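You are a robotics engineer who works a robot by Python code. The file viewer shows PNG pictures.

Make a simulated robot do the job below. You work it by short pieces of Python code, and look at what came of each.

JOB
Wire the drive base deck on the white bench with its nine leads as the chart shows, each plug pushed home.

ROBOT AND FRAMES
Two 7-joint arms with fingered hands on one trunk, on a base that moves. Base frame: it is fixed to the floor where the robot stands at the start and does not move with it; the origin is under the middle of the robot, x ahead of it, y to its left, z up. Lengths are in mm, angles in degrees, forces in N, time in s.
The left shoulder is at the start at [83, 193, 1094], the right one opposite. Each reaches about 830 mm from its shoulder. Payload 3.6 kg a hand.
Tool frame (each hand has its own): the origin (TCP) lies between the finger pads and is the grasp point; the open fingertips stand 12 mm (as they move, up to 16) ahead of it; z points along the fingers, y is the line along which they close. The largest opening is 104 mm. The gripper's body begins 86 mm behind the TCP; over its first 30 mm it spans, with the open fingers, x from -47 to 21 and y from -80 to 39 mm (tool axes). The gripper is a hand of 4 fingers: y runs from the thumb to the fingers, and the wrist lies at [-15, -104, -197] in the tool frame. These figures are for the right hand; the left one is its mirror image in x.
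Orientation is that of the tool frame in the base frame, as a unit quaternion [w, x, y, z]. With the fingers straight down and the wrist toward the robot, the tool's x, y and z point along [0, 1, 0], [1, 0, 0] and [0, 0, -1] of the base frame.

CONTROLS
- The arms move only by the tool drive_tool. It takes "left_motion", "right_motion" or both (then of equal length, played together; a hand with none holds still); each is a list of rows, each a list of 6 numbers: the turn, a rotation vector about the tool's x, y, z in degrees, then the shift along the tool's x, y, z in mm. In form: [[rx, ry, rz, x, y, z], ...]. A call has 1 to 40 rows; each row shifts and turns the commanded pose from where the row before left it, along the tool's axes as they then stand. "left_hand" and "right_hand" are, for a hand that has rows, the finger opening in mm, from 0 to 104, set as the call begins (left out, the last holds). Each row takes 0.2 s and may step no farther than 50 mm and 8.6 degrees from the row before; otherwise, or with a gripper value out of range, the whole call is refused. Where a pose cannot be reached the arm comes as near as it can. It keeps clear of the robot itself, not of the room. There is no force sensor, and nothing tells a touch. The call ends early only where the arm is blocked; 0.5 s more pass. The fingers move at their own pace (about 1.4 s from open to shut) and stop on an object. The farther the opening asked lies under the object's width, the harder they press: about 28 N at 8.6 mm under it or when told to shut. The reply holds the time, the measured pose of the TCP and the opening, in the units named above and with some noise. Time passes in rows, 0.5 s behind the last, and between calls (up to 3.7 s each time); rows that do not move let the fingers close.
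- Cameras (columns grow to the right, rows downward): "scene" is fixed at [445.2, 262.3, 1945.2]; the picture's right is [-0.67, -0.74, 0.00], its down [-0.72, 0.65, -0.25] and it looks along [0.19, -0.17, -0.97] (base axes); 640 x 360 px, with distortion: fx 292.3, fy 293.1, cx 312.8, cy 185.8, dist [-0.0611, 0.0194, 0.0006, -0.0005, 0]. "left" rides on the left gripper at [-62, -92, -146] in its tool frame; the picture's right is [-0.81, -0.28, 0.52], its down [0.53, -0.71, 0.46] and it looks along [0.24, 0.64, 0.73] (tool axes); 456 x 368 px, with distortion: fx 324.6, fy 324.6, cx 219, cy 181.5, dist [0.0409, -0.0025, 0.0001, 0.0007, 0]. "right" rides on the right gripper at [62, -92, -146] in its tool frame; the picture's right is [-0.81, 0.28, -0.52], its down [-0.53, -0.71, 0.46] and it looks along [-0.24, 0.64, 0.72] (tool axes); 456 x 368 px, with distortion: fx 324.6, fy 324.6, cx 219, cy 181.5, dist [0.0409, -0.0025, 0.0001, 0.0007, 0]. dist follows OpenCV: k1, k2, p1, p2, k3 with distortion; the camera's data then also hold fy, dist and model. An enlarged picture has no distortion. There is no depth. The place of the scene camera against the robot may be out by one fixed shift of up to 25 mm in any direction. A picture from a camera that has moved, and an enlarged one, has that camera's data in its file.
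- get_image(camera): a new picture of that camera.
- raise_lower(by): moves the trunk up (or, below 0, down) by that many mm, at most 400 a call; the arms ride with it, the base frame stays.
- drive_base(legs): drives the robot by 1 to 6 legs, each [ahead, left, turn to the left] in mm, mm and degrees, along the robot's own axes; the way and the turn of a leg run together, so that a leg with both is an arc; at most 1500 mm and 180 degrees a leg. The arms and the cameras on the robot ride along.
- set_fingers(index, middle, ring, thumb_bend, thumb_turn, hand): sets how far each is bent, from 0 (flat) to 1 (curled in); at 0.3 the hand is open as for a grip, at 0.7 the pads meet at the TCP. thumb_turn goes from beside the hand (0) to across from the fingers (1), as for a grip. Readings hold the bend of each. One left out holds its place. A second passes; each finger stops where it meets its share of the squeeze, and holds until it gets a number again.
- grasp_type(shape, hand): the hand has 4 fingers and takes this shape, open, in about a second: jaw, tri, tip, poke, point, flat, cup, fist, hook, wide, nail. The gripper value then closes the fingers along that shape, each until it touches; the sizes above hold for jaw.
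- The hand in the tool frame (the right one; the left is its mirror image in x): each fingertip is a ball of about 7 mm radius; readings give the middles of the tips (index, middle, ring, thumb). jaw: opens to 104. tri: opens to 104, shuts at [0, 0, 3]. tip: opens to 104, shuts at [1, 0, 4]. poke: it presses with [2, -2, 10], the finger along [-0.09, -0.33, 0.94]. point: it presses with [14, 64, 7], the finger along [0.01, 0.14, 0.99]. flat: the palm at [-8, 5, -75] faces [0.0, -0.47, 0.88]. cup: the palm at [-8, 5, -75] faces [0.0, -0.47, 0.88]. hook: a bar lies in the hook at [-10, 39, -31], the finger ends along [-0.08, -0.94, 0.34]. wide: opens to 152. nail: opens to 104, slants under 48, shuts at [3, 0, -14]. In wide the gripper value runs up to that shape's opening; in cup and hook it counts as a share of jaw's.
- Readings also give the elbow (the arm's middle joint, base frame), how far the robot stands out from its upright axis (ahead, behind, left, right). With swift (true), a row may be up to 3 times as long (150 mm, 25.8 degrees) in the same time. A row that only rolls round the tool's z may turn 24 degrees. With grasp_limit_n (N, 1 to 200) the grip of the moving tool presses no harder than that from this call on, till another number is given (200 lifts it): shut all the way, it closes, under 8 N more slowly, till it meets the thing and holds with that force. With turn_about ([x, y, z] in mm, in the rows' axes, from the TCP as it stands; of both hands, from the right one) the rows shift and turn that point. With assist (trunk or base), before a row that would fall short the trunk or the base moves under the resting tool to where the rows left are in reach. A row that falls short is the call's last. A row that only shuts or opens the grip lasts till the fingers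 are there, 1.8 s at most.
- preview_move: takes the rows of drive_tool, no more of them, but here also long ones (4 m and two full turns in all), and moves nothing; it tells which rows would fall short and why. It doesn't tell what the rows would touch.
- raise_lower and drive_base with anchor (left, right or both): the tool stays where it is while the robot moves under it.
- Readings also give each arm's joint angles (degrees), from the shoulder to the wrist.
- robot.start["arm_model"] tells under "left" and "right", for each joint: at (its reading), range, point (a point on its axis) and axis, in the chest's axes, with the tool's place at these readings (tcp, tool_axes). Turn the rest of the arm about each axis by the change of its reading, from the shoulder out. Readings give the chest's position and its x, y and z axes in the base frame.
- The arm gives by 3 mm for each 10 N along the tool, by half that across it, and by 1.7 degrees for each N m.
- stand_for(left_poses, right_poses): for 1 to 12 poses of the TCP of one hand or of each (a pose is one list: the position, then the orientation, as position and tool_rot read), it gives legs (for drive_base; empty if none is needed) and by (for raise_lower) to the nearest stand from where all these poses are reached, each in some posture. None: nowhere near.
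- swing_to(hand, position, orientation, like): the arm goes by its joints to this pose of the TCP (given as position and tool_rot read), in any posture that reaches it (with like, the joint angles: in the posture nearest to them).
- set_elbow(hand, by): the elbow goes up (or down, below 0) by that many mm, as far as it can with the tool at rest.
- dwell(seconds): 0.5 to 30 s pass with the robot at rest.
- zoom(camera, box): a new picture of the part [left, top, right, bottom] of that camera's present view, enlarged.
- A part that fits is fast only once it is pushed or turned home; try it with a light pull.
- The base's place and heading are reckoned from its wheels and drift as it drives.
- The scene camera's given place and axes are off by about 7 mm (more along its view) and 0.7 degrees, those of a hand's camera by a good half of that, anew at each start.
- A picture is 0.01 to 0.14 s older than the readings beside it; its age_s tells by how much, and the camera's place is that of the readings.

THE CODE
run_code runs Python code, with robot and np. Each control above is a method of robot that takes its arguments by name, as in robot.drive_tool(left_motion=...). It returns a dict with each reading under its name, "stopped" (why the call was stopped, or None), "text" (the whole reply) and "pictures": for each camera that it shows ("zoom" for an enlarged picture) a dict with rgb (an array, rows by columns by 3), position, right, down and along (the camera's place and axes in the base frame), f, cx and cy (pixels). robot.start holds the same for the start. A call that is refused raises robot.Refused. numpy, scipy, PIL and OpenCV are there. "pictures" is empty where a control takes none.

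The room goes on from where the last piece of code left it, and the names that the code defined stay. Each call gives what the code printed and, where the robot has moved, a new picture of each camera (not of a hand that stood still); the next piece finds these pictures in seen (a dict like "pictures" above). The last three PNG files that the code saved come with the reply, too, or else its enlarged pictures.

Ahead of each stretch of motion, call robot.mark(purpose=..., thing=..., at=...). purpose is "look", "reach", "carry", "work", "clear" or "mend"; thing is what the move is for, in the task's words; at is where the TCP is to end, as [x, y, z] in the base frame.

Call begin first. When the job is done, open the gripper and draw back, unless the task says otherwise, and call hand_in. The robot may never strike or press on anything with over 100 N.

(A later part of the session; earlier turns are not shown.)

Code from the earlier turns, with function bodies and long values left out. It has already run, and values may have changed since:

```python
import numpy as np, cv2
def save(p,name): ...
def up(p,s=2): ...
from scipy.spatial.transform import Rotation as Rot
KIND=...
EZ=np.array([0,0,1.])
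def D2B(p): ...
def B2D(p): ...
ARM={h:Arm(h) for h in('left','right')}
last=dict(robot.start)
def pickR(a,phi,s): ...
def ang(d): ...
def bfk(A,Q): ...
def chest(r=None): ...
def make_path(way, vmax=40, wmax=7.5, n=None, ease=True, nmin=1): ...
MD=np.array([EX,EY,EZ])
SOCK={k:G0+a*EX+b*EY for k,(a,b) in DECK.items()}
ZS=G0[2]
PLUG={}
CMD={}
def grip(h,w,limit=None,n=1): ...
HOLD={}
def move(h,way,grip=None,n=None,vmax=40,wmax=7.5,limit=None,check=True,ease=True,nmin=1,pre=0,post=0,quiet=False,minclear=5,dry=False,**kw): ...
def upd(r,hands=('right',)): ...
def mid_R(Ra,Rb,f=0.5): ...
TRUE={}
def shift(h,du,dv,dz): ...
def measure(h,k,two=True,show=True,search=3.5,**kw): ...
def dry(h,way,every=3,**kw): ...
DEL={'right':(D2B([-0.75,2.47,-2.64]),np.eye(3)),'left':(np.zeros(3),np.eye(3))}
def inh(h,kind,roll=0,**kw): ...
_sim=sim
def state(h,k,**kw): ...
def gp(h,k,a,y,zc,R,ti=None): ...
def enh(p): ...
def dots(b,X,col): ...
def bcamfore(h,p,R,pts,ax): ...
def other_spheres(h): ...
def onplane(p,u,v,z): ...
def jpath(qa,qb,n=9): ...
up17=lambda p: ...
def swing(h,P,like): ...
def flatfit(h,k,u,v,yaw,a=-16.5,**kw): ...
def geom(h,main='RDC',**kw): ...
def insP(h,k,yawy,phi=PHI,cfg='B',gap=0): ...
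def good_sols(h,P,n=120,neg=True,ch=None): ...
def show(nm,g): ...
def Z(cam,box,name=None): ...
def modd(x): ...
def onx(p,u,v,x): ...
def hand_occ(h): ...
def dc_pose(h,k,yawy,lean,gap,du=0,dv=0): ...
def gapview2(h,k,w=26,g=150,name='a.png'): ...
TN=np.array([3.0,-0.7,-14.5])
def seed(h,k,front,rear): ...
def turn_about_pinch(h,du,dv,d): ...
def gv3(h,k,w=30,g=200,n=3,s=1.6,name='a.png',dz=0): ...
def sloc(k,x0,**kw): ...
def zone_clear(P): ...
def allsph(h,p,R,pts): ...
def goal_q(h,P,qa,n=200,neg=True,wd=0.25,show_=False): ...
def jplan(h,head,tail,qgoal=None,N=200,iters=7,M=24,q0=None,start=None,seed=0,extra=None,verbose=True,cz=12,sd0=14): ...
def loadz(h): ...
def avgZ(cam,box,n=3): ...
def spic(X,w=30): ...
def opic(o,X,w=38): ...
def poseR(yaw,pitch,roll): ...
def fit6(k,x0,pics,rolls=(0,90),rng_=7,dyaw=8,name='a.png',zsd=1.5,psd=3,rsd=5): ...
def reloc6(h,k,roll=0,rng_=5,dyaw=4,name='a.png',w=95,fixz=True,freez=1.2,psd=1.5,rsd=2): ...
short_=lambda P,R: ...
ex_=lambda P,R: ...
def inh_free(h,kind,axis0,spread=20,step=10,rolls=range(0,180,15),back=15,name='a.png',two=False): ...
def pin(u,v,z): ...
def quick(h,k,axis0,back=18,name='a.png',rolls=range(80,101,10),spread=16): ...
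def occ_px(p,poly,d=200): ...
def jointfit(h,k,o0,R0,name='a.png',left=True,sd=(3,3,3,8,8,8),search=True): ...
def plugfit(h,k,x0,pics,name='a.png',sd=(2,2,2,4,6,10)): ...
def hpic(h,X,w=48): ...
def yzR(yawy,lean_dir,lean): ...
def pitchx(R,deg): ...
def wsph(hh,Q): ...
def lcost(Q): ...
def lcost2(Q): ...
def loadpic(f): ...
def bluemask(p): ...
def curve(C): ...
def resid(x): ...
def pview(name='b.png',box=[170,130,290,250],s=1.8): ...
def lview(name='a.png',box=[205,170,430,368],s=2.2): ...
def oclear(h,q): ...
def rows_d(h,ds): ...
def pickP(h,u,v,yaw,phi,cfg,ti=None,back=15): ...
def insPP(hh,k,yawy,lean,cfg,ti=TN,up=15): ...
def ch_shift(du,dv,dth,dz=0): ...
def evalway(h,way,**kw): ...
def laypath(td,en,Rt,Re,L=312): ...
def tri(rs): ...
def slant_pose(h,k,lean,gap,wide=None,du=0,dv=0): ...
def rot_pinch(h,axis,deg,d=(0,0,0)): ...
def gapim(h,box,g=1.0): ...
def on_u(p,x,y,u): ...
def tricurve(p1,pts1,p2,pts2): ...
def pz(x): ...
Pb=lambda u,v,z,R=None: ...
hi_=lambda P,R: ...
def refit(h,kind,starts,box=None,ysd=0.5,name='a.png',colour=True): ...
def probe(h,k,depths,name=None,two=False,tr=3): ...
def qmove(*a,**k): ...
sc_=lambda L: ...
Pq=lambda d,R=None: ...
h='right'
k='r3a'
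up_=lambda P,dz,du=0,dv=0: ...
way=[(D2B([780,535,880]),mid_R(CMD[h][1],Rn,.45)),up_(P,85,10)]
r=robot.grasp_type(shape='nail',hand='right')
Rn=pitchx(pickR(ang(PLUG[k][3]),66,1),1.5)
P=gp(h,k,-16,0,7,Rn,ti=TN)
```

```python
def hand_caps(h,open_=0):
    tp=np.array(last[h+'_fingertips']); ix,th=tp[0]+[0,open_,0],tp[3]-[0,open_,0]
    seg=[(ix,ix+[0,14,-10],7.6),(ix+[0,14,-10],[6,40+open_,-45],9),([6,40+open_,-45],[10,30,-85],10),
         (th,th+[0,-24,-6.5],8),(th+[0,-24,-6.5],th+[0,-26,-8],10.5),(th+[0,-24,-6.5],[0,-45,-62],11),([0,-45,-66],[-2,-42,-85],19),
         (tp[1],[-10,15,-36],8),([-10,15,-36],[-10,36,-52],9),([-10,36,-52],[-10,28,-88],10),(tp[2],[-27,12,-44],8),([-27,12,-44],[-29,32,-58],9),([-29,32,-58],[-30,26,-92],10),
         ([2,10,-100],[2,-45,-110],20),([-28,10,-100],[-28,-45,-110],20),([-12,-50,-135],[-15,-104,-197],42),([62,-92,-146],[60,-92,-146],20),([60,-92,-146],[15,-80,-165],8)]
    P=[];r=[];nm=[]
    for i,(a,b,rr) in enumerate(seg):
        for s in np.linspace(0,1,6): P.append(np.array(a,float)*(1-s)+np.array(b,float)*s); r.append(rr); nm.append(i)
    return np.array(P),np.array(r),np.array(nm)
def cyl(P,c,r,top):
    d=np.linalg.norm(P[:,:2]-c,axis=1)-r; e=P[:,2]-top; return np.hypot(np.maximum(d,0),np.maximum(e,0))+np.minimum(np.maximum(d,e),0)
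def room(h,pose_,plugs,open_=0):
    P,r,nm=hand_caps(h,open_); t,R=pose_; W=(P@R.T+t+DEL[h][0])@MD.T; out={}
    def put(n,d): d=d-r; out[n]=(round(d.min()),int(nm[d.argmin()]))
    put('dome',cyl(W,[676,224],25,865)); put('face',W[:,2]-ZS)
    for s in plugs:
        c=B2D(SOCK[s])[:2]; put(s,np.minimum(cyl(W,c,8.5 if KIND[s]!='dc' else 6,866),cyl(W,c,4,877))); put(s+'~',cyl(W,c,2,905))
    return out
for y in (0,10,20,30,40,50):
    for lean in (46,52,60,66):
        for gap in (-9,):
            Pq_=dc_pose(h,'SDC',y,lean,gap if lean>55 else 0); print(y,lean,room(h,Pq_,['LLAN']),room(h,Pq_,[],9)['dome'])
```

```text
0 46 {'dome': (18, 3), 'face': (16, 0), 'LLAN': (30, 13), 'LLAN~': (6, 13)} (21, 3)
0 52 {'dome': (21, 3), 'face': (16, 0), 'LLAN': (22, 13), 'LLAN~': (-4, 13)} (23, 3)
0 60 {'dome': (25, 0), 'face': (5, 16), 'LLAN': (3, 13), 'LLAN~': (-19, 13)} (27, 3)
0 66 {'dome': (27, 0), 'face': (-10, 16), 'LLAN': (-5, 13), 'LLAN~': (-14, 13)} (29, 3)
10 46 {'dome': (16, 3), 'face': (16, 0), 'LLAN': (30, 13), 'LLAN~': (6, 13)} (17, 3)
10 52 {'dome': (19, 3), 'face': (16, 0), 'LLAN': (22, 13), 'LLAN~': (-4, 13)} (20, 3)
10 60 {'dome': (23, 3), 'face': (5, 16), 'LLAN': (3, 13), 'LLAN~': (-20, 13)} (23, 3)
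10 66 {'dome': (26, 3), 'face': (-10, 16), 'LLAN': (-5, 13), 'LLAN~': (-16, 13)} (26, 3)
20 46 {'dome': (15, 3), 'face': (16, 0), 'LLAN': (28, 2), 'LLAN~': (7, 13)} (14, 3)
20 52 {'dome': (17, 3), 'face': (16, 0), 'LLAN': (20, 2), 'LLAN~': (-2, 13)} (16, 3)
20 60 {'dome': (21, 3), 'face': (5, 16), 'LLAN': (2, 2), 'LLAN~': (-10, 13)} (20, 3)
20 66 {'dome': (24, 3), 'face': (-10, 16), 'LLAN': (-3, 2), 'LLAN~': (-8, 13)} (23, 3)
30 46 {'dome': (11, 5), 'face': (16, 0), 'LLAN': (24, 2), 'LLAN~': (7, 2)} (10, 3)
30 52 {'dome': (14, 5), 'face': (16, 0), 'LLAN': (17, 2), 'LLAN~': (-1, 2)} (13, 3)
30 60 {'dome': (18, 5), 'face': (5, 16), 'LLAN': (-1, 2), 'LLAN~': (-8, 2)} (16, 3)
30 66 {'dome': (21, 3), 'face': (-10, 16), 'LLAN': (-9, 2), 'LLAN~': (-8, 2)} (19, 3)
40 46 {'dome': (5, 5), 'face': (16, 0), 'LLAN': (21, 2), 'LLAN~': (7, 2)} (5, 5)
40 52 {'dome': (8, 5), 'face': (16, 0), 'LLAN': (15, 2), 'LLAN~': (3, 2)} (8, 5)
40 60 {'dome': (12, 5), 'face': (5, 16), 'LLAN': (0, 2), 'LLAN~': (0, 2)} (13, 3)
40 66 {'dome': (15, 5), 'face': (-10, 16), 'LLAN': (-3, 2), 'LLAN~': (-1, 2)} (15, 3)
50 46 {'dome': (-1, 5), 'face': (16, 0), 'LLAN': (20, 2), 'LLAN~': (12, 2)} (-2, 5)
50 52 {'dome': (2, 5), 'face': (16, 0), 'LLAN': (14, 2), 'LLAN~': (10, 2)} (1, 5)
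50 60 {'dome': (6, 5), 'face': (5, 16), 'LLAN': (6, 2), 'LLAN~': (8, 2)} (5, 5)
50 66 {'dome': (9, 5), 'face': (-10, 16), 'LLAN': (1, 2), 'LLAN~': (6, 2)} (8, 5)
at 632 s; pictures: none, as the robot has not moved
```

```python
k='SDC'; YY=25; LN=48
tail=[dc_pose(h,k,YY,LN,95,-5,15),dc_pose(h,k,YY,LN,45),dc_pose(h,k,YY,LN,14)]
head=[shift(h,-10,-10,55)]
way=jplan(h,head,tail,extra=short_,iters=8)
print(evalway(h,way)); dry(h,way,every=2)
```

```text
cost 31.5 pen(marg,sing,clear,cords,other,body,cam) [0.5 0.  0.  0.  0.  0.  0. ] from [ 81.   6. -85.  71.  98. -52. -20.] to [ 17.  -2. -53. 126. -61. -97.  -6.]
{'n': 19, 'err': np.float64(0.0), 'clear': 55, 'marg': 6, 'q6': 49, 'oc': 111, 'cam': 0, 'dq': 15, 'end': array([ 104.,   -6., -140.,  117.,   40., -109.,  107.])}
right rows 19 max err 0.0 min clear 55 (sphere 9) min margin 6 end [ 104.   -6. -140.  117.   40. -109.  107.] elbow [ 683.  198. 1201.]
[693. 526. 852.] [ 78.   2. -84.  62.  99. -52. -27.] 0.0 80 [ 651.  160. 1092.]
[678. 525. 905.] [ 83.   7. -87.  77.  94. -50.  -6.] 0.0 112 [ 669.  135. 1118.]
[688. 517. 918.] [ 92.   8. -94.  87.  78. -49.  20.] 0.0 140 [ 684.  133. 1157.]
[699. 508. 925.] [ 97.   6. -98.  94.  61. -56.  36.] 0.0 149 [ 690.  143. 1183.]
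[709. 490. 936.] [ 100.    4. -102.  102.   47.  -68.   49.] 0.0 154 [ 692.  153. 1197.]
[715. 454. 945.] [ 102.    3. -105.  109.   36.  -83.   60.] 0.0 151 [ 693.  157. 1204.]
[712. 395. 948.] [ 103.    3. -111.  116.   32.  -99.   72.] 0.0 144 [ 693.  156. 1206.]
[693. 322. 949.] [ 115.   -4. -127.  124.   45. -105.   97.] 0.0 140 [ 689.  192. 1268.]
[685. 269. 925.] [ 116.   -9. -138.  125.   51. -106.  111.] 0.0 103 [ 681.  217. 1269.]
[687. 265. 869.] [ 104.   -6. -140.  117.   40. -109.  107.] 0.0 55 [ 683.  198. 1201.]
every row is in reach
at 632 s; pictures: scene
```

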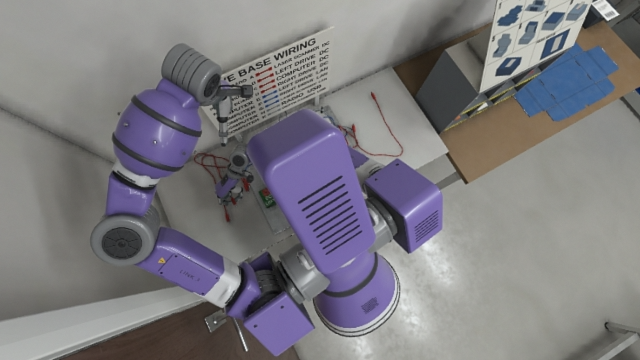

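```python
import time
Rg=tail[0][1]; t0=time.time()
for (u,v,z),f,px in [((620,480,980),.5,0),((620,480,980),.5,25),((600,450,1000),.7,20),((640,500,980),.3,30),((640,500,980),.5,45),((580,480,1000),.5,35),((640,470,960),.5,-20)]:
    via=(D2B([u,v,z]),pitchx(mid_R(CMD[h][1],Rg,f),px)); w=[shift(h,-15,-8,55),via]+tail
    print(u,v,z,f,px,evalway(h,w))
print(time.time()-t0)
```

```text
620 480 980 0.5 0 {'n': 18, 'err': np.float64(0.0), 'clear': 55, 'marg': 6, 'q6': 48, 'oc': 101, 'cam': 0, 'dq': 20, 'end': array([ 104.,   -6., -140.,  117.,   40., -109.,  107.])}
620 480 980 0.5 25 {'n': 19, 'err': np.float64(0.0), 'clear': 55, 'marg': 6, 'q6': 42, 'oc': 111, 'cam': 0, 'dq': 21, 'end': array([ 104.,   -6., -140.,  117.,   40., -109.,  107.])}
600 450 1000 0.7 20 {'n': 19, 'err': np.float64(0.0), 'clear': 55, 'marg': 6, 'q6': 45, 'oc': 84, 'cam': 0, 'dq': 21, 'end': array([ 104.,   -6., -140.,  117.,   40., -109.,  107.])}
640 500 980 0.3 30 {'n': 20, 'err': np.float64(0.0), 'clear': 55, 'marg': 6, 'q6': 39, 'oc': 105, 'cam': 0, 'dq': 22, 'end': array([ 104.,   -6., -140.,  117.,   40., -109.,  107.])}
640 500 980 0.5 45 {'n': 22, 'err': np.float64(0.0), 'clear': 55, 'marg': 9, 'q6': 38, 'oc': 160, 'cam': 0, 'dq': 19, 'end': array([ 14.,   6., -51., 117., -58., -88.,   8.])}
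580 480 1000 0.5 35 {'n': 21, 'err': np.float64(0.0), 'clear': 55, 'marg': 5, 'q6': 41, 'oc': 154, 'cam': 0, 'dq': 24, 'end': array([ 12.,   5., -50., 117., -59., -86.,   7.])}
640 470 960 0.5 -20 {'n': 19, 'err': np.float64(0.0), 'clear': 55, 'marg': 6, 'q6': 51, 'oc': 71, 'cam': 0, 'dq': 16, 'end': array([ 104.,   -6., -140.,  117.,   40., -109.,  107.])}
1.528637170791626
at 632 s; pictures: none, as the robot has not moved
```

```python
def vsearch(h,head,tail,mu,sd,qgoal,N=40,iters=4,seed=0,zcl=5,verbose=True):
    """one or more via points, each (u,v,z,f,rx,ry,rz); scored on the simulated arm"""
    rg=np.random.default_rng(seed); mu=np.array(mu,float); sd=np.array(sd,float)*np.ones_like(mu); R0=(head[-1] if head else CMD[h])[1]; R1=tail[0][1]; A=ARM[h]; q0=np.array(last[h+'_joint angles'],float)
    mk=lambda X:list(head)+[(D2B(x[:3]),mid_R(R0,R1,float(np.clip(x[3],0,1)))@Rot.from_rotvec(np.radians(x[4:7])).as_matrix()) for x in X]+list(tail)
    def ev(X):
        poses=make_path([CMD[h]]+mk(X)); o=_sim(h,poses,q0,verbose=False); Q=np.array([x[0] for x in o]); m=np.minimum(Q-A.lo,A.hi-Q).min(1)
        p,R,pts,ax=bfk(A,Q); ch=chest(); S,rad=allsph(h,p,R,pts); W=(S@ch[1].T+ch[0]); zc=(zone_clear((W@MD.T).reshape(-1,3)).reshape(len(Q),-1)-rad).min(1)[len(head)+2:-6]
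        OS,orad=other_spheres(h); oc=(np.linalg.norm(W[:,:,None]-OS,axis=3)-rad[:,None]-orad).min(); s_,d_=bcamfore(h,p,R,pts,ax)
        L=np.linalg.norm(np.diff([x[0] for x in poses],axis=0),axis=1).sum()
        return len(poses)*.6+L/40+np.abs(np.diff(Q,axis=0)).max()*.2+max(0,16-m[2:].min())*1.0+np.abs(Q[-1]-qgoal).max()*.15+max(x[1] for x in o)*3+max(0,zcl-(zc.min() if len(zc) else 99))*.5+max(0,50-oc)*.5+max(0,30-np.abs(Q[:,5]).min())*.5+((s_>35)&(d_<66)).sum()*3+max(0,15-min(x[2] for x in o[2:-3]))
    best=(ev(mu),mu.copy())
    for it in range(iters):
        X=mu+sd*rg.standard_normal((N,)+mu.shape); X[0]=best[1]; c=np.array([ev(x) for x in X]); o=np.argsort(c); el=X[o[:max(4,N//7)]]; mu=el.mean(0); sd=el.std(0)+sd*.2; best=(c[o[0]],X[o[0]].copy())
    w=mk(best[1])
    if verbose: print('cost %.1f'%best[0],best[1].round(1),evalway(h,w))
    return w
t0=time.time()
way=vsearch(h,[shift(h,-8,-4,40)],tail,[[660,500,960,.4,-40,0,0]],[30,30,30,.2,15,15,15],np.array([14,6,-51,117,-58,-88,8]),N=36,iters=4); print(time.time()-t0)
dry(h,way,every=2)
```

```text
cost 30.2 [[654.1 507.3 937.4   0.5 -59.5 -19.9  11.2]] {'n': 25, 'err': np.float64(0.0), 'clear': 55, 'marg': 16, 'q6': 35, 'oc': 177, 'cam': 0, 'dq': 20, 'end': array([ 13.,   5., -50., 117., -59., -87.,   7.])}
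49.179004430770874
right rows 25 max err 0.0 min clear 55 (sphere 9) min margin 16 end [ 13.   5. -50. 117. -59. -87.   7.] elbow [372. 105. 939.]
[691. 529. 853.] [ 78.   2. -85.  62.  99. -52. -27.] 0.0 80 [ 651.  162. 1092.]
[681. 524. 888.] [ 82.  11. -90.  85.  83. -40.  -5.] 0.0 115 [ 666.  113. 1110.]
[674. 520. 905.] [ 80.  17. -92. 102.  46. -37.  26.] 0.0 126 [ 660.   82. 1103.]
[669. 518. 917.] [ 68.  19. -86. 112.  14. -46.  38.] 0.0 130 [ 626.   66. 1055.]
[664. 515. 926.] [ 56.  18. -84. 117. -14. -50.  42.] 0.0 112 [ 580.   63. 1010.]
[660. 512. 932.] [ 45.  17. -83. 115. -42. -51.  48.] 0.0 82 [527.  66. 976.]
[655. 508. 937.] [ 36.  14. -83. 108. -71. -51.  59.] 0.0 69 [483.  76. 957.]
[653. 486. 941.] [ 31.  10. -80. 113. -64. -62.  42.] 0.0 83 [459.  94. 948.]
[658. 433. 945.] [ 27.   9. -76. 120. -58. -76.  27.] 0.0 93 [440.  96. 944.]
[666. 366. 948.] [ 24.   9. -69. 126. -55. -87.  15.] 0.0 100 [425.  97. 942.]
[676. 307. 950.] [ 21.   5. -60. 128. -56. -96.   3.] 0.0 106 [410. 112. 940.]
[685. 269. 927.] [ 17.   3. -52. 125. -59. -95.  -2.] 0.0 104 [389. 121. 939.]
[687. 265. 869.] [ 13.   5. -50. 117. -59. -87.   7.] 0.0 55 [372. 105. 939.]
every row is in reach
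at 632 s; pictures: scene
```

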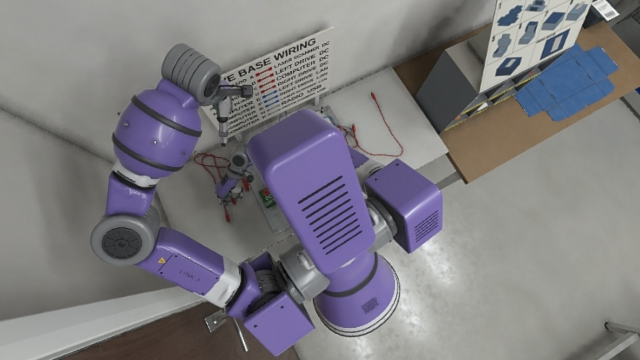

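```python
robot.mark(purpose='carry',thing='red DC lead plug for LASER DC',at=tail[-1][0].round().tolist())
move(h,way[:-1],vmax=40,wmax=8)
lview('a.png',box=[205,130,456,368],s=2)
```

```text
right rows 23 max err 0.0 min clear 71 (sphere 4) min margin 16 end [ 14.   4. -51. 121. -59. -91.   2.] elbow [378. 112. 939.]
t=636.6 stopped=None | right uvz=[686.75 263.79 902.6 ] w=4.4 tips=[[4.1, 7.7, -13.1], [4.2, -13.3, -14.7]] q=[23, 10, -58, 122, -52, -100, 8] elbow=[424.  85. 943.]
  read-cmd [ 0.07 -1.6   2.38] ang 0.32
at 637 s; pictures: scene, right, a.png
```

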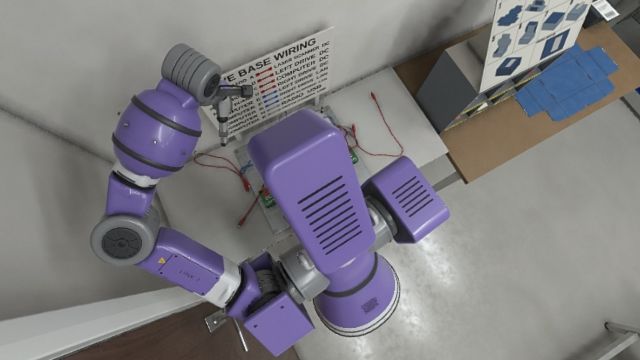

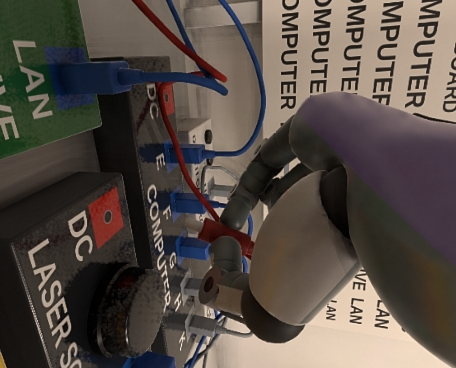

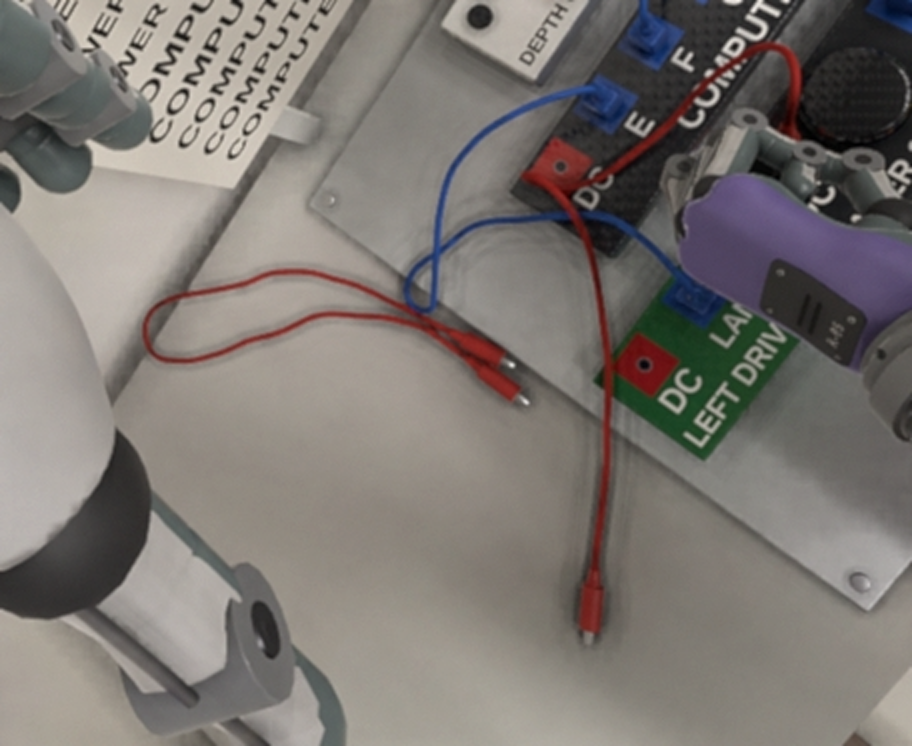

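```python
p=avgZ('right',[170,190,290,290],2); save(up(p,2),'b.png')
x=inh(h,'dc',phi=66,back=16,rots=[(0,b,c) for b in range(-30,31,5) for c in (-8,-4,0,4,8)],rng_=7)
```

```text
inhand x [-0.68  0.13  4.02 -0.   12.45 -2.88] inl 0.88 tip [26.7  -3.92 -5.44] centre-mid [0.05 3.69] back 14.5
  tips in plug axes [-14.87  10.41  -3.1  -14.06 -10.59  -4.46]
at 637 s; pictures: b.png, a.png
```

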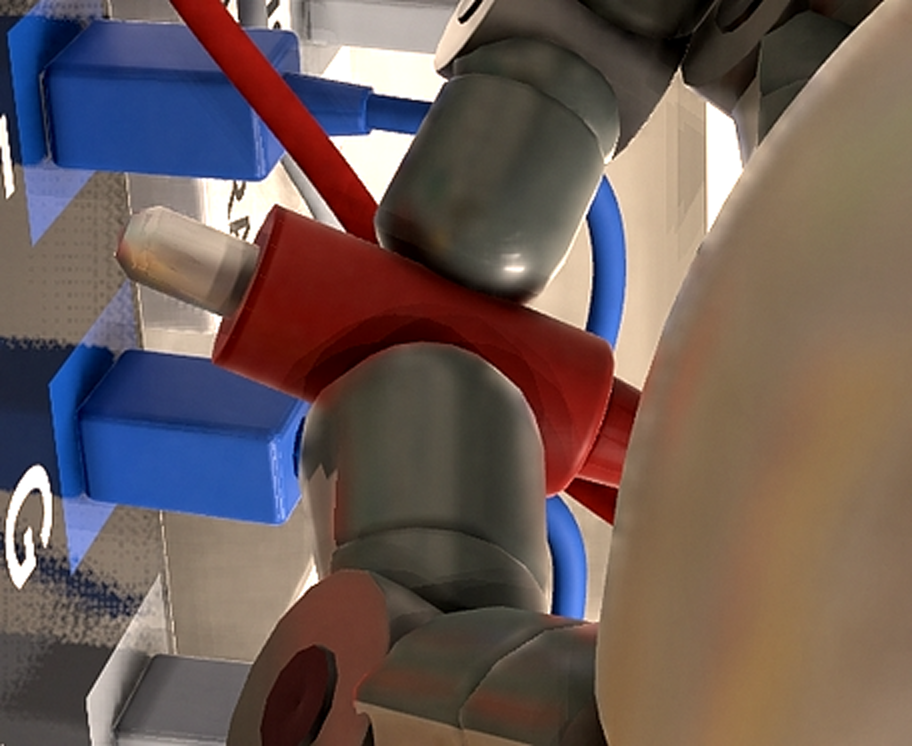

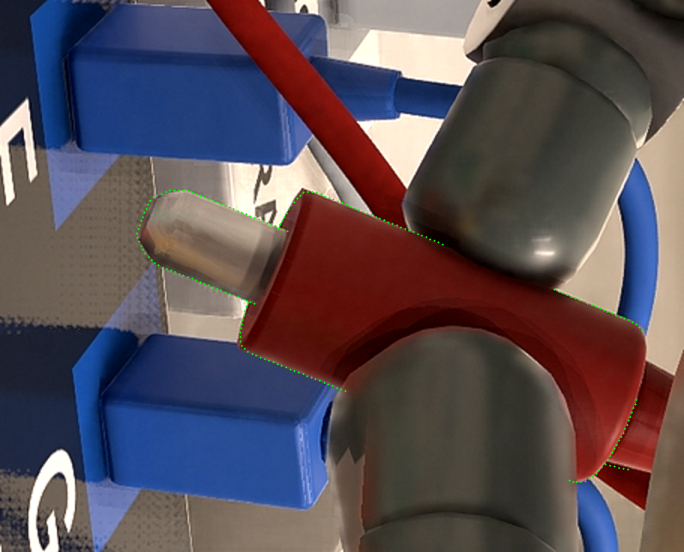

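```python
def plug_slant(h,P): a=B2D(P[1]@HOLD[h]['R'][:,0]); return np.degrees(np.arccos(-a[2])),a
for y in (25,35,42,50):
    for lean in (54,57,60):
        P=dc_pose(h,'SDC',y,lean,-9); s,a=plug_slant(h,P); Pf=(P[0]+D2B([a[0],a[1],0])*24+EZ*1.3,P[1]); g=good_sols(h,Pf)
        print(y,lean,round(s),room(h,Pf,['LLAN']),g and round(g[1]))
```

```text
25 54 24 {'dome': (23, 3), 'face': (7, 5), 'LLAN': (6, 2), 'LLAN~': (-5, 2)} 26
25 57 21 {'dome': (24, 3), 'face': (7, 5), 'LLAN': (3, 2), 'LLAN~': (-7, 2)} 24
25 60 18 {'dome': (24, 3), 'face': (7, 5), 'LLAN': (0, 2), 'LLAN~': (-8, 2)} 25
35 54 24 {'dome': (18, 5), 'face': (7, 5), 'LLAN': (3, 2), 'LLAN~': (-4, 2)} 30
35 57 21 {'dome': (19, 5), 'face': (7, 5), 'LLAN': (0, 2), 'LLAN~': (-4, 2)} 32
35 60 18 {'dome': (19, 5), 'face': (7, 5), 'LLAN': (-3, 2), 'LLAN~': (-5, 2)} 32
42 54 24 {'dome': (14, 5), 'face': (7, 5), 'LLAN': (3, 2), 'LLAN~': (2, 2)} 27
42 57 21 {'dome': (14, 5), 'face': (7, 5), 'LLAN': (1, 2), 'LLAN~': (1, 2)} 29
42 60 18 {'dome': (15, 5), 'face': (7, 5), 'LLAN': (-1, 2), 'LLAN~': (0, 2)} 31
50 54 24 {'dome': (9, 5), 'face': (7, 5), 'LLAN': (5, 2), 'LLAN~': (7, 2)} 24
50 57 21 {'dome': (9, 5), 'face': (7, 5), 'LLAN': (4, 2), 'LLAN~': (6, 2)} 25
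50 60 18 {'dome': (10, 5), 'face': (7, 5), 'LLAN': (4, 2), 'LLAN~': (6, 2)} 27
at 637 s; pictures: none, as the robot has not moved
```

```python
YY=47; LN=55
P=dc_pose(h,k,YY,LN,14); print(evalway(h,[P],nmin=4))
robot.mark(purpose='carry',thing='red DC lead plug for LASER DC',at=P[0].round().tolist())
move(h,[P],vmax=10,wmax=6,nmin=4)
e=measure(h,k,two=False)
lview('b.png',box=[350,130,456,230],s=1.8)
```

```text
{'n': 5, 'err': np.float64(0.0), 'clear': 52, 'marg': 20, 'q6': 78, 'oc': 284, 'cam': 0, 'dq': 5, 'end': array([ 18.,  21., -59., 123., -50., -78.,   4.])}
right rows 5 max err 0.0 min clear 52 (sphere 9) min margin 20 end [ 18.  21. -59. 123. -50. -78.   4.] elbow [404.  25. 952.]
t=638.2 stopped=None | right uvz=[692.07 268.04 872.  ] w=4.4 tips=[[4.1, 7.7, -13.1], [4.2, -13.3, -14.7]] q=[23, 24, -65, 123, -48, -83, 8] elbow=[429.  14. 956.]
  read-cmd [-1.09 -1.05  1.21] ang 0.21
deck: true-cmd [ 0.45 -0.63  2.18] true-read [1.54 0.41 0.97] rot [ 0.01  0.1  -0.01] [] sd [0.04 0.02 0.02] A:21/32,21/24 LLAN:40/48,7/32 SDC:15/48,24/24 CDC:32/48,20/24 E:29/48,5/32 F:19/32,7/29 G:19/48,11/32 H:15/40,6/32
  TIP rel SDC [-0.94 -0.56 15.02] front z 23.59 tilt u,v -16.9 15.5 yaw 47.3
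inhand x [ 0.31  0.21  4.   -0.   13.11 -3.14] inl 0.85 tip [26.69 -3.89 -5.54] centre-mid [0.17 3.86] back 14.4
  TIP rel SDC [-0.98 -0.5  15.08] front z 23.61 tilt u,v -17.5 15.7 yaw 47.4
at 638 s; pictures: scene, right, a.png, b.png
```

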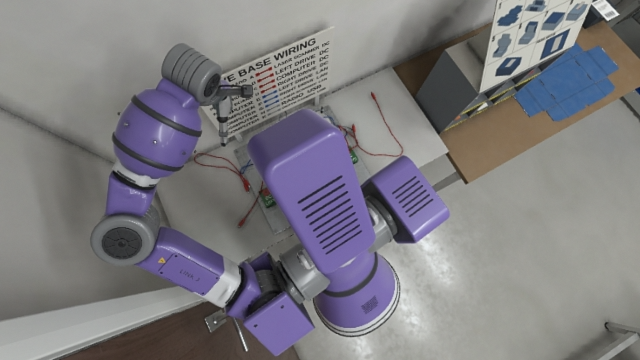

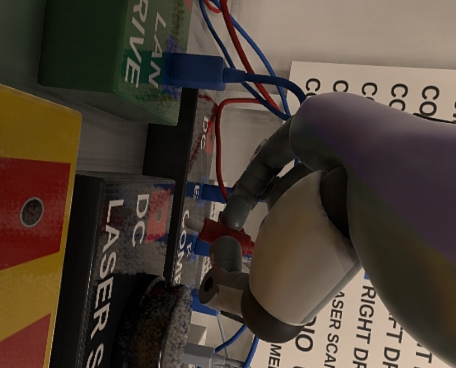

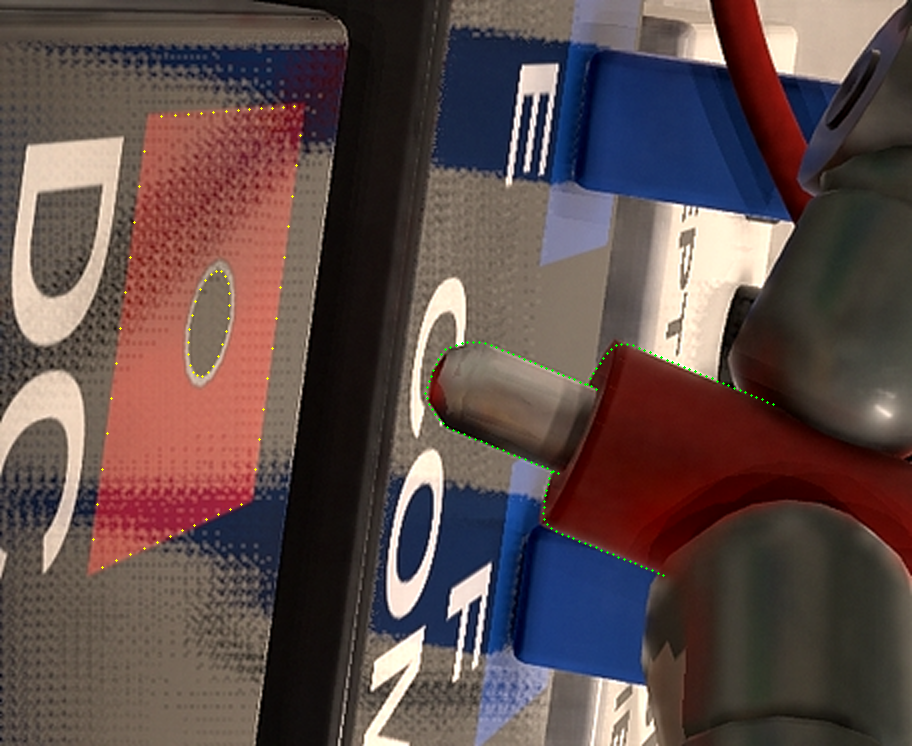

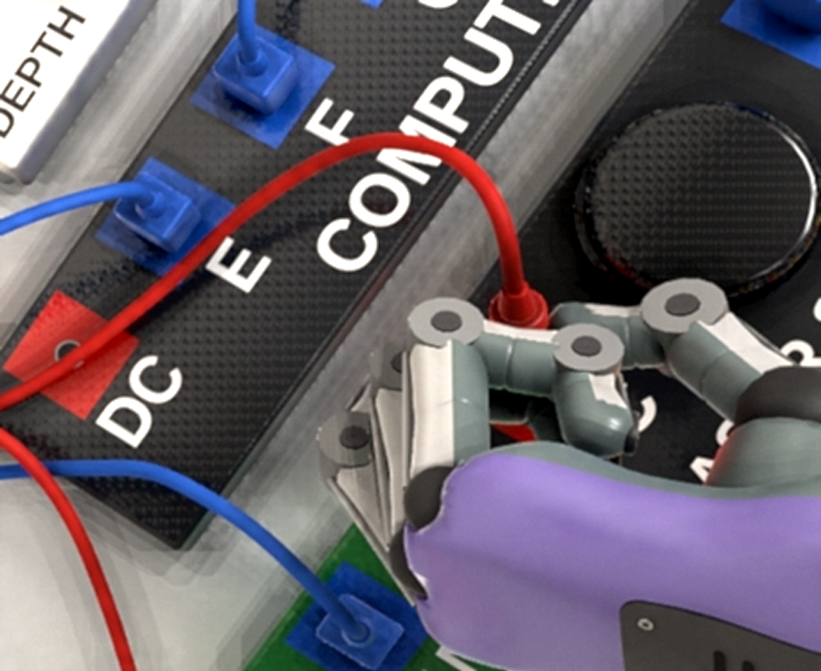

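```python
P=dc_pose(h,k,YY,LN,2.0,0.4,-0.4)
robot.mark(purpose='work',thing='red DC lead plug into LASER DC',at=P[0].round().tolist())
move(h,[P],vmax=6,nmin=3)
e=measure(h,k,two=True)
```

```text
right rows 4 max err 0.0 min clear 39 (sphere 9) min margin 22 end [ 21.  23. -63. 120. -50. -79.   9.] elbow [420.  16. 956.]
t=639.4 stopped=None | right uvz=[695.21 269.46 857.4 ] w=4.4 tips=[[4.1, 7.7, -13.1], [4.2, -13.3, -14.7]] q=[23, 24, -65, 120, -49, -81, 10] elbow=[433.  14. 958.]
  read-cmd [ 0.73  0.26 -0.36] ang 0.43
deck: true-cmd [2.07 0.39 1.49] true-read [1.34 0.13 1.85] rot [0.08 0.15 0.09] [] sd [0.04 0.02 0.02] A:36/48,16/24 LLAN:40/48,9/32 SDC:22/46,16/24 CDC:40/48,15/24 E:29/48,3/32 H:8/30,8/32
  TIP rel SDC [1.98 0.39 1.2 ] front z 9.76 tilt u,v -17.3 15.3 yaw 48.0
few sockets for the other camera ['LDC']
inhand x [ 0.35 -0.14  3.44 -0.   11.86 -2.29] inl 0.78 tip [26.86 -3.9  -5.5 ] centre-mid [-0.16  3.36] back 14.6
  TIP rel SDC [1.93 0.44 1.05] front z 9.68 tilt u,v -15.9 15.2 yaw 47.8
at 639 s; pictures: scene, right, a.png
```

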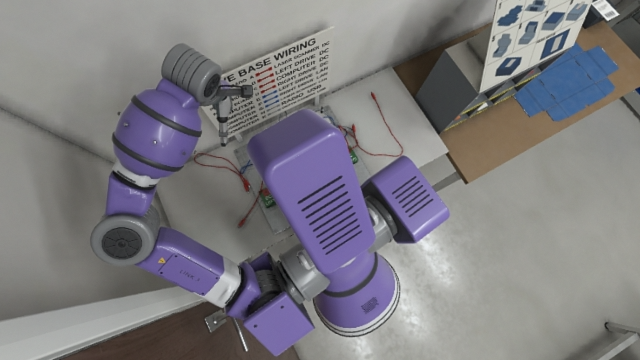

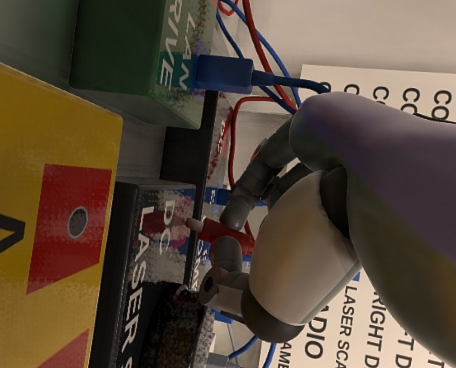

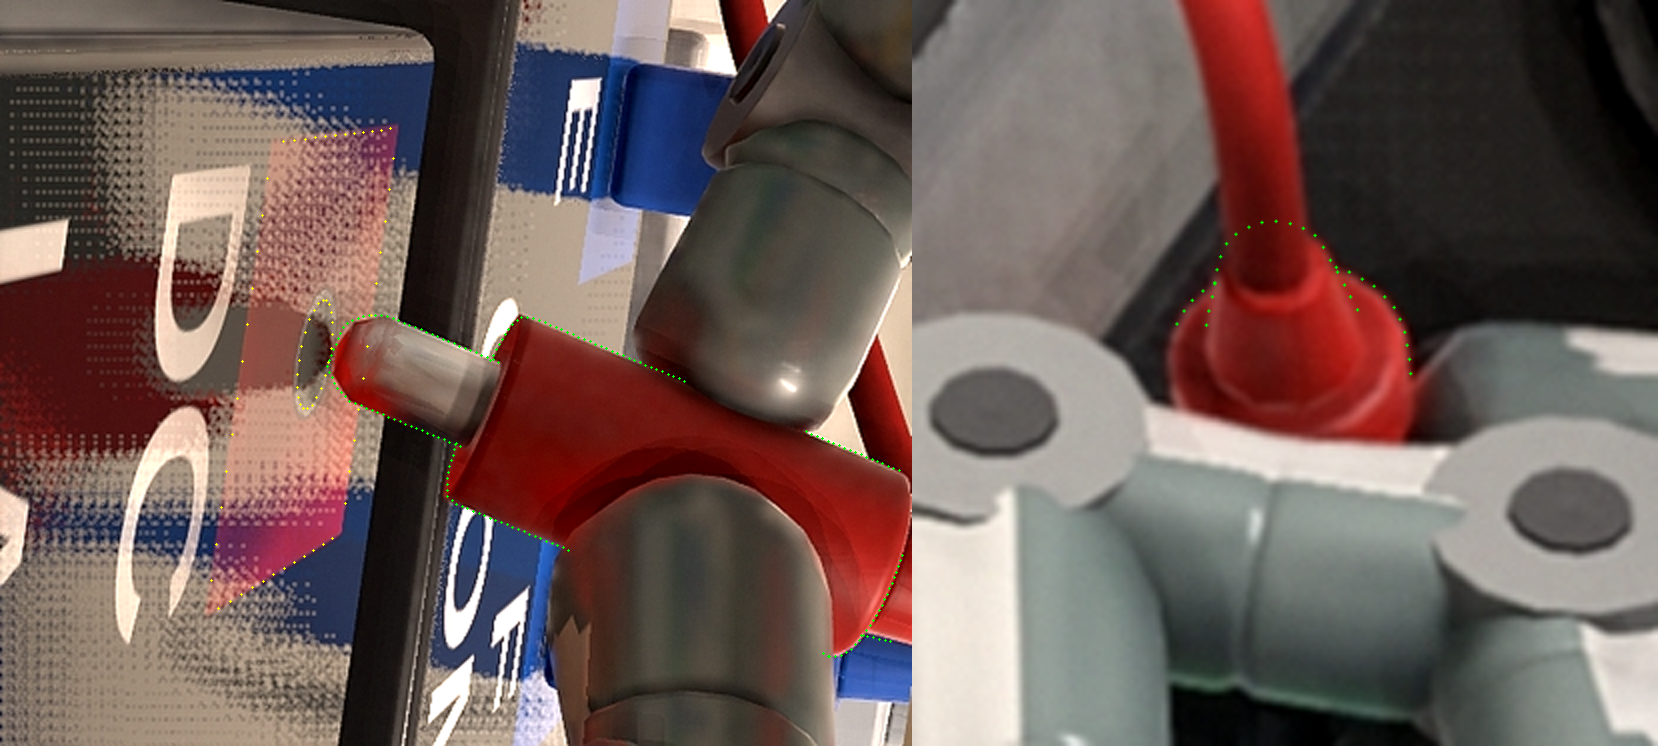

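```python
move(h,[shift(h,-1.9,-0.45,0),shift(h,-2.7,0.2,-3.2)],vmax=2.0,ease=False,minclear=-5)
e=measure(h,k,two=False)
```

```text
right rows 3 max err 0.0 min clear 36 (sphere 9) min margin 24 end [ 21.  23. -64. 120. -50. -79.  10.] elbow [420.  15. 956.]
t=640.3 stopped=None | right uvz=[692.09 268.76 855.5 ] w=4.4 tips=[[4.1, 7.7, -13.1], [4.2, -13.3, -14.7]] q=[22, 24, -66, 120, -50, -81, 11] elbow=[426.  12. 955.]
  read-cmd [ 0.3  -0.63  0.94] ang 0.28
deck: true-cmd [0.61 0.95 2.36] true-read [0.31 1.59 1.42] rot [-0.06 -0.03  0.19] [] sd [0.05 0.02 0.02] A:36/48,16/24 LLAN:40/48,9/32 SDC:26/45,4/10 CDC:35/48,19/24 E:24/48,2/32 H:2/30,5/32
  TIP rel SDC [-2.21  1.22 -1.29] front z 7.35 tilt u,v -15.8 15.2 yaw 47.8
inhand x [ 0.34 -0.04  3.65 -0.   12.25 -2.44] inl 0.86 tip [26.79 -3.85 -5.47] centre-mid [-0.05  3.56] back 14.6
  TIP rel SDC [-2.14  1.21 -1.25] front z 7.36 tilt u,v -16.2 15.3 yaw 47.8
at 640 s; pictures: scene, right, a.png
```

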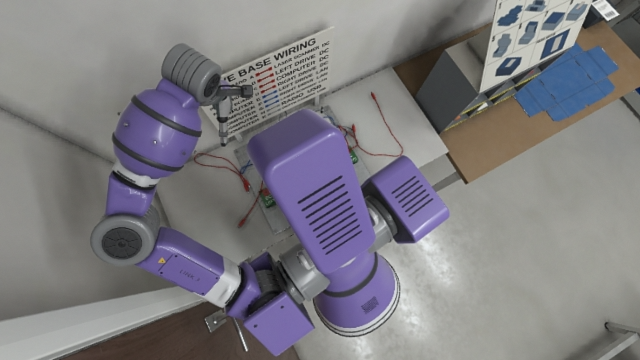

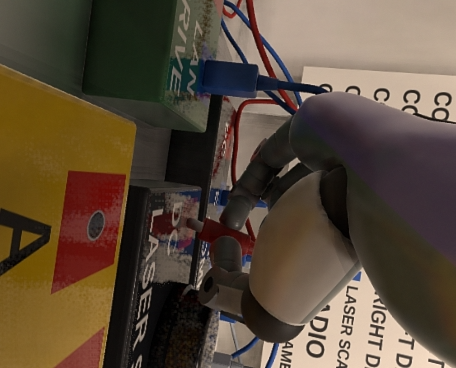

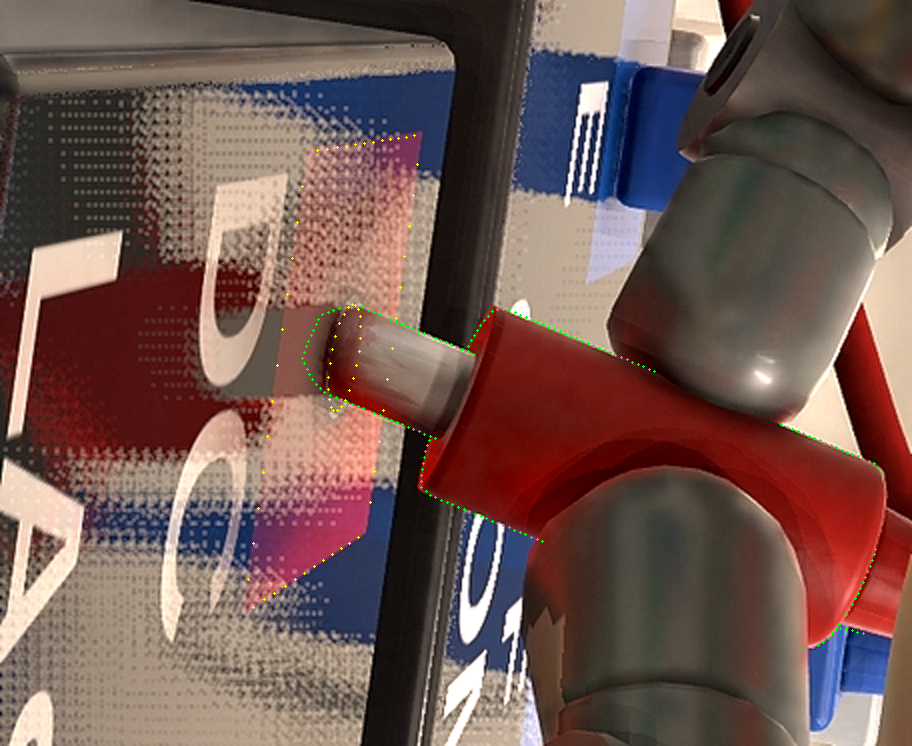

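```python
move(h,[shift(h,-1.2,1.3,-2.2),shift(h,-3.2,3.4,-3.8),shift(h,-4.6,4.9,-5.0)],vmax=2.0,ease=False,minclear=-5)
x=state(h,k,depths=(2,9),c0=(-6,6,0),tr=12,yr=0,two=False)
t,R=TRUE[h]; print(B2D(t-CMD[h][0]))
```

```text
right rows 5 max err 0.0 min clear 31 (sphere 9) min margin 24 end [ 20.  22. -64. 119. -52. -78.  10.] elbow [414.  21. 954.]
t=641.7 stopped=None | right uvz=[687.96 274.83 853.2 ] w=4.4 tips=[[4.1, 7.7, -13.1], [2.8, -12.6, -14.9]] q=[22, 23, -66, 119, -51, -81, 11] elbow=[426.  18. 956.]
  read-cmd [0.77 0.53 3.64] ang 0.28
deck: true-cmd [2.58 0.92 5.16] true-read [1.81 0.38 1.52] rot [-0.04 -0.06  0.14] [] sd [0.06 0.03 0.02] A:36/48,23/24 LLAN:39/48,8/32 SDC:21/45,7/15 CDC:38/48,24/24 E:18/34,6/32 H:5/27,4/23
  TIP rel SDC [-4.75  6.1  -3.45] front z 5.16 tilt u,v -16.2 15.4 yaw 47.8
in SDC: off -0.2 0.0 depth 3.55 (of 9.3) tilt -7.5 2.2 yaw 0.0 inl 0.94 tips in plug axes [-14.72   4.63  -9.97 -14.45  -9.78   4.5 ]
[2.58 0.92 5.16]
at 642 s; pictures: scene, right, a.png
```

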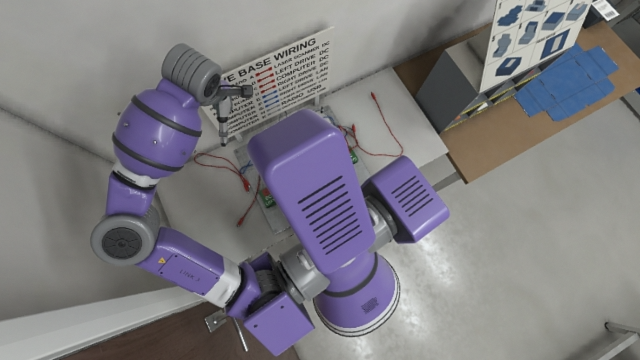

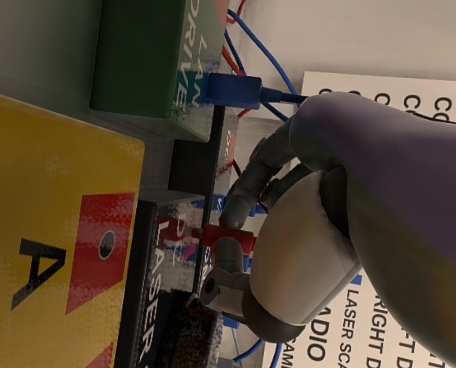

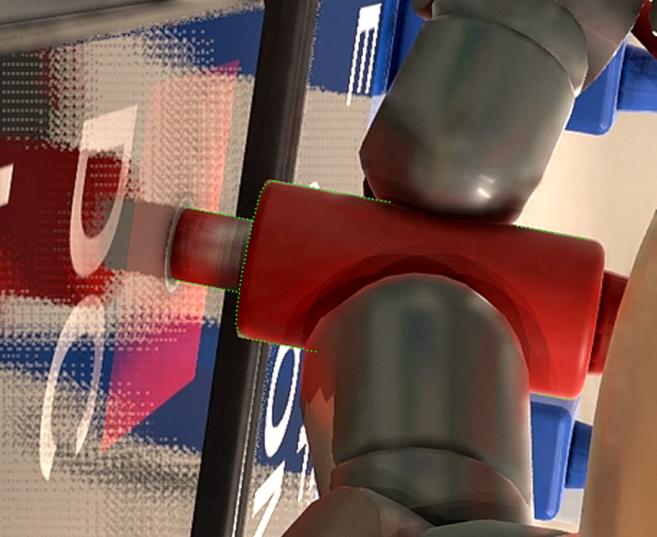

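```python
move(h,[shift(h,-1.6,0.5,-0.5),shift(h,-2.8,0.8,-1.5)],vmax=2.0,ease=False,minclear=-5)
x=state(h,k,depths=(3,9),c0=(-2,0,0),tr=9,yr=0,two=False)
t,R=TRUE[h]; print(B2D(t-CMD[h][0]))
```

```text
right rows 2 max err 0.0 min clear 29 (sphere 9) min margin 25 end [ 21.  23. -65. 119. -52. -80.  11.] elbow [418.  19. 954.]
t=643.0 stopped=None | right uvz=[685.33 275.4  850.9 ] w=5.0 tips=[[5.6, 7.3, -12.4], [3.0, -13.1, -16.0]] q=[22, 23, -66, 119, -52, -81, 11] elbow=[423.  21. 956.]
  read-cmd [0.95 0.3  2.84] ang 0.33
deck: true-cmd [2.13 1.78 4.55] true-read [1.18 1.48 1.7 ] rot [0.02 0.16 0.1 ] [] sd [0.06 0.03 0.02] A:45/48,21/24 LLAN:39/48,8/32 SDC:23/45,6/8 CDC:42/48,21/24 H:9/27,3/23
  TIP rel SDC [-3.84  1.87 -5.63] front z 3.63 tilt u,v -7.4 2.3 yaw 0.2
in SDC: off -0.2 0.2 depth 4.62 (of 9.3) tilt 0.5 -2.7 yaw 0.0 inl 0.93 tips in plug axes [-12.1    3.78  -9.8  -14.62 -11.23   4.49]
[2.13 1.78 4.55]
at 643 s; pictures: scene, a.png
```

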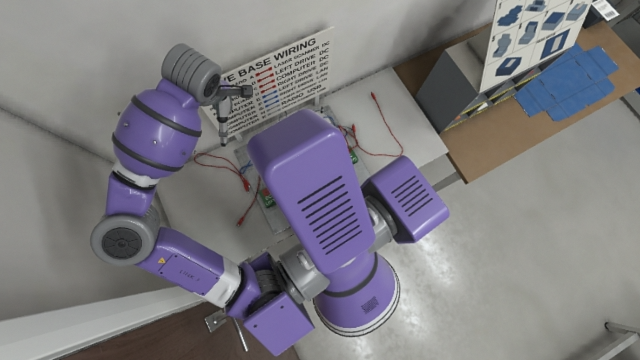

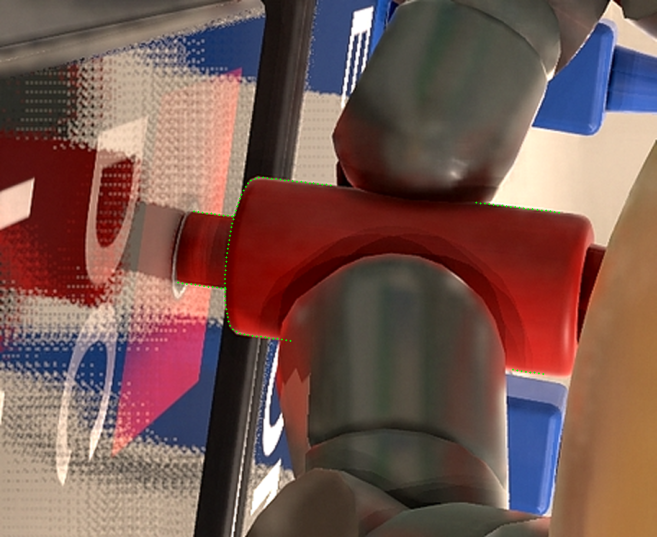

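```python
move(h,[shift(h,-0.3,-1.4,-4.0)],vmax=1.5,ease=False,minclear=-5,limit=200,pre=1)
x=state(h,k,depths=(4,9.6),c0=(0,0,0),tr=6,yr=0,two=False)
t,R=TRUE[h]; print(B2D(t-CMD[h][0]))
```

```text
right rows 3 max err 0.0 min clear 25 (sphere 9) min margin 26 end [ 20.  23. -65. 118. -52. -79.  11.] elbow [415.  19. 954.]
t=644.1 stopped=None | right uvz=[684.   275.78 849.1 ] w=3.1 tips=[[2.3, 9.4, -12.4], [2.2, -12.5, -14.8]] q=[22, 23, -66, 118, -52, -80, 12] elbow=[423.  18. 955.]
  read-cmd [-0.09  2.08  5.04] ang 0.31
deck: true-cmd [2.25 2.56 6.3 ] true-read [2.34 0.47 1.26] rot [ 0.01  0.05 -0.01] [] sd [0.06 0.03 0.02] A:36/48,24/24 LLAN:39/48,9/32 SDC:19/42,4/16 CDC:36/48,24/24 E:14/25,1/15 H:9/27,7/22
  TIP rel SDC [-0.31 -0.56 -6.86] front z 2.48 tilt u,v 0.5 -2.6 yaw 0.0
in SDC: off -0.0 0.1 depth 6.02 (of 9.3) tilt -3.5 -0.4 yaw 0.0 inl 0.94 tips in plug axes [-14.06   4.93 -10.18 -13.16 -11.32   4.67]
[2.25 2.56 6.3 ]
at 644 s; pictures: scene, a.png
```

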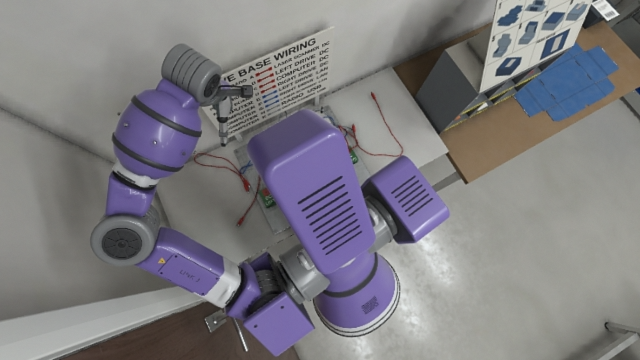

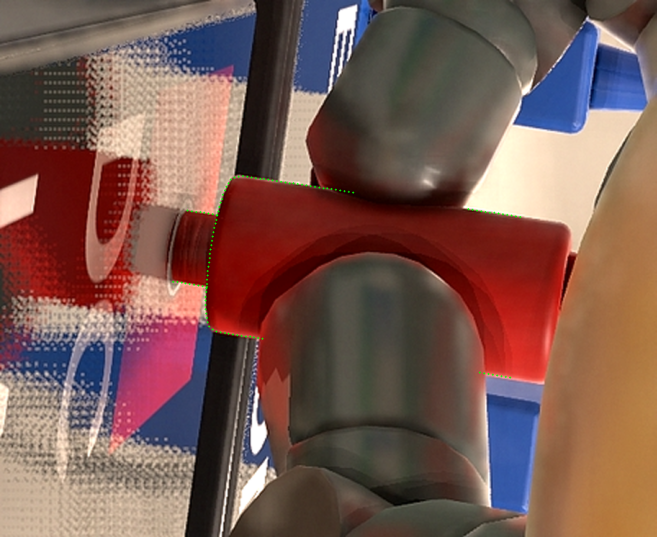

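```python
move(h,[shift(h,-1.3,-0.9,-5.0)],vmax=1.5,ease=False,minclear=-5)
x=state(h,k,depths=(6,9.8),c0=(0,0,0),tr=6,yr=0,two=False)
t,R=TRUE[h]; print(B2D(t-CMD[h][0]))
```

```text
right rows 4 max err 0.0 min clear 20 (sphere 9) min margin 26 end [ 19.  23. -65. 117. -53. -78.  12.] elbow [411.  18. 954.]
t=645.1 stopped=None | right uvz=[684.42 274.54 844.6 ] w=2.8 tips=[[2.3, 9.4, -12.4], [1.7, -11.3, -16.2]] q=[21, 23, -66, 118, -52, -80, 13] elbow=[420.  16. 954.]
  read-cmd [1.63 1.75 5.54] ang 0.53
deck: true-cmd [3.47 2.95 7.25] true-read [1.84 1.2  1.71] rot [-0.11  0.1   0.05] [] sd [0.06 0.03 0.02] A:46/48,22/24 LLAN:38/48,8/32 SDC:25/41 CDC:33/48,18/24 H:10/27,11/22
  TIP rel SDC [ -0.41  -0.47 -10.08] front z -0.75 tilt u,v -3.3 -0.3 yaw 0.0
in SDC: off 0.0 0.0 depth 9.36 (of 9.3) tilt -4.2 0.7 yaw -0.0 inl 0.74 tips in plug axes [-13.23   4.89  -9.97 -13.61 -11.32   3.46]
[3.47 2.95 7.25]
at 645 s; pictures: scene, right, a.png
```

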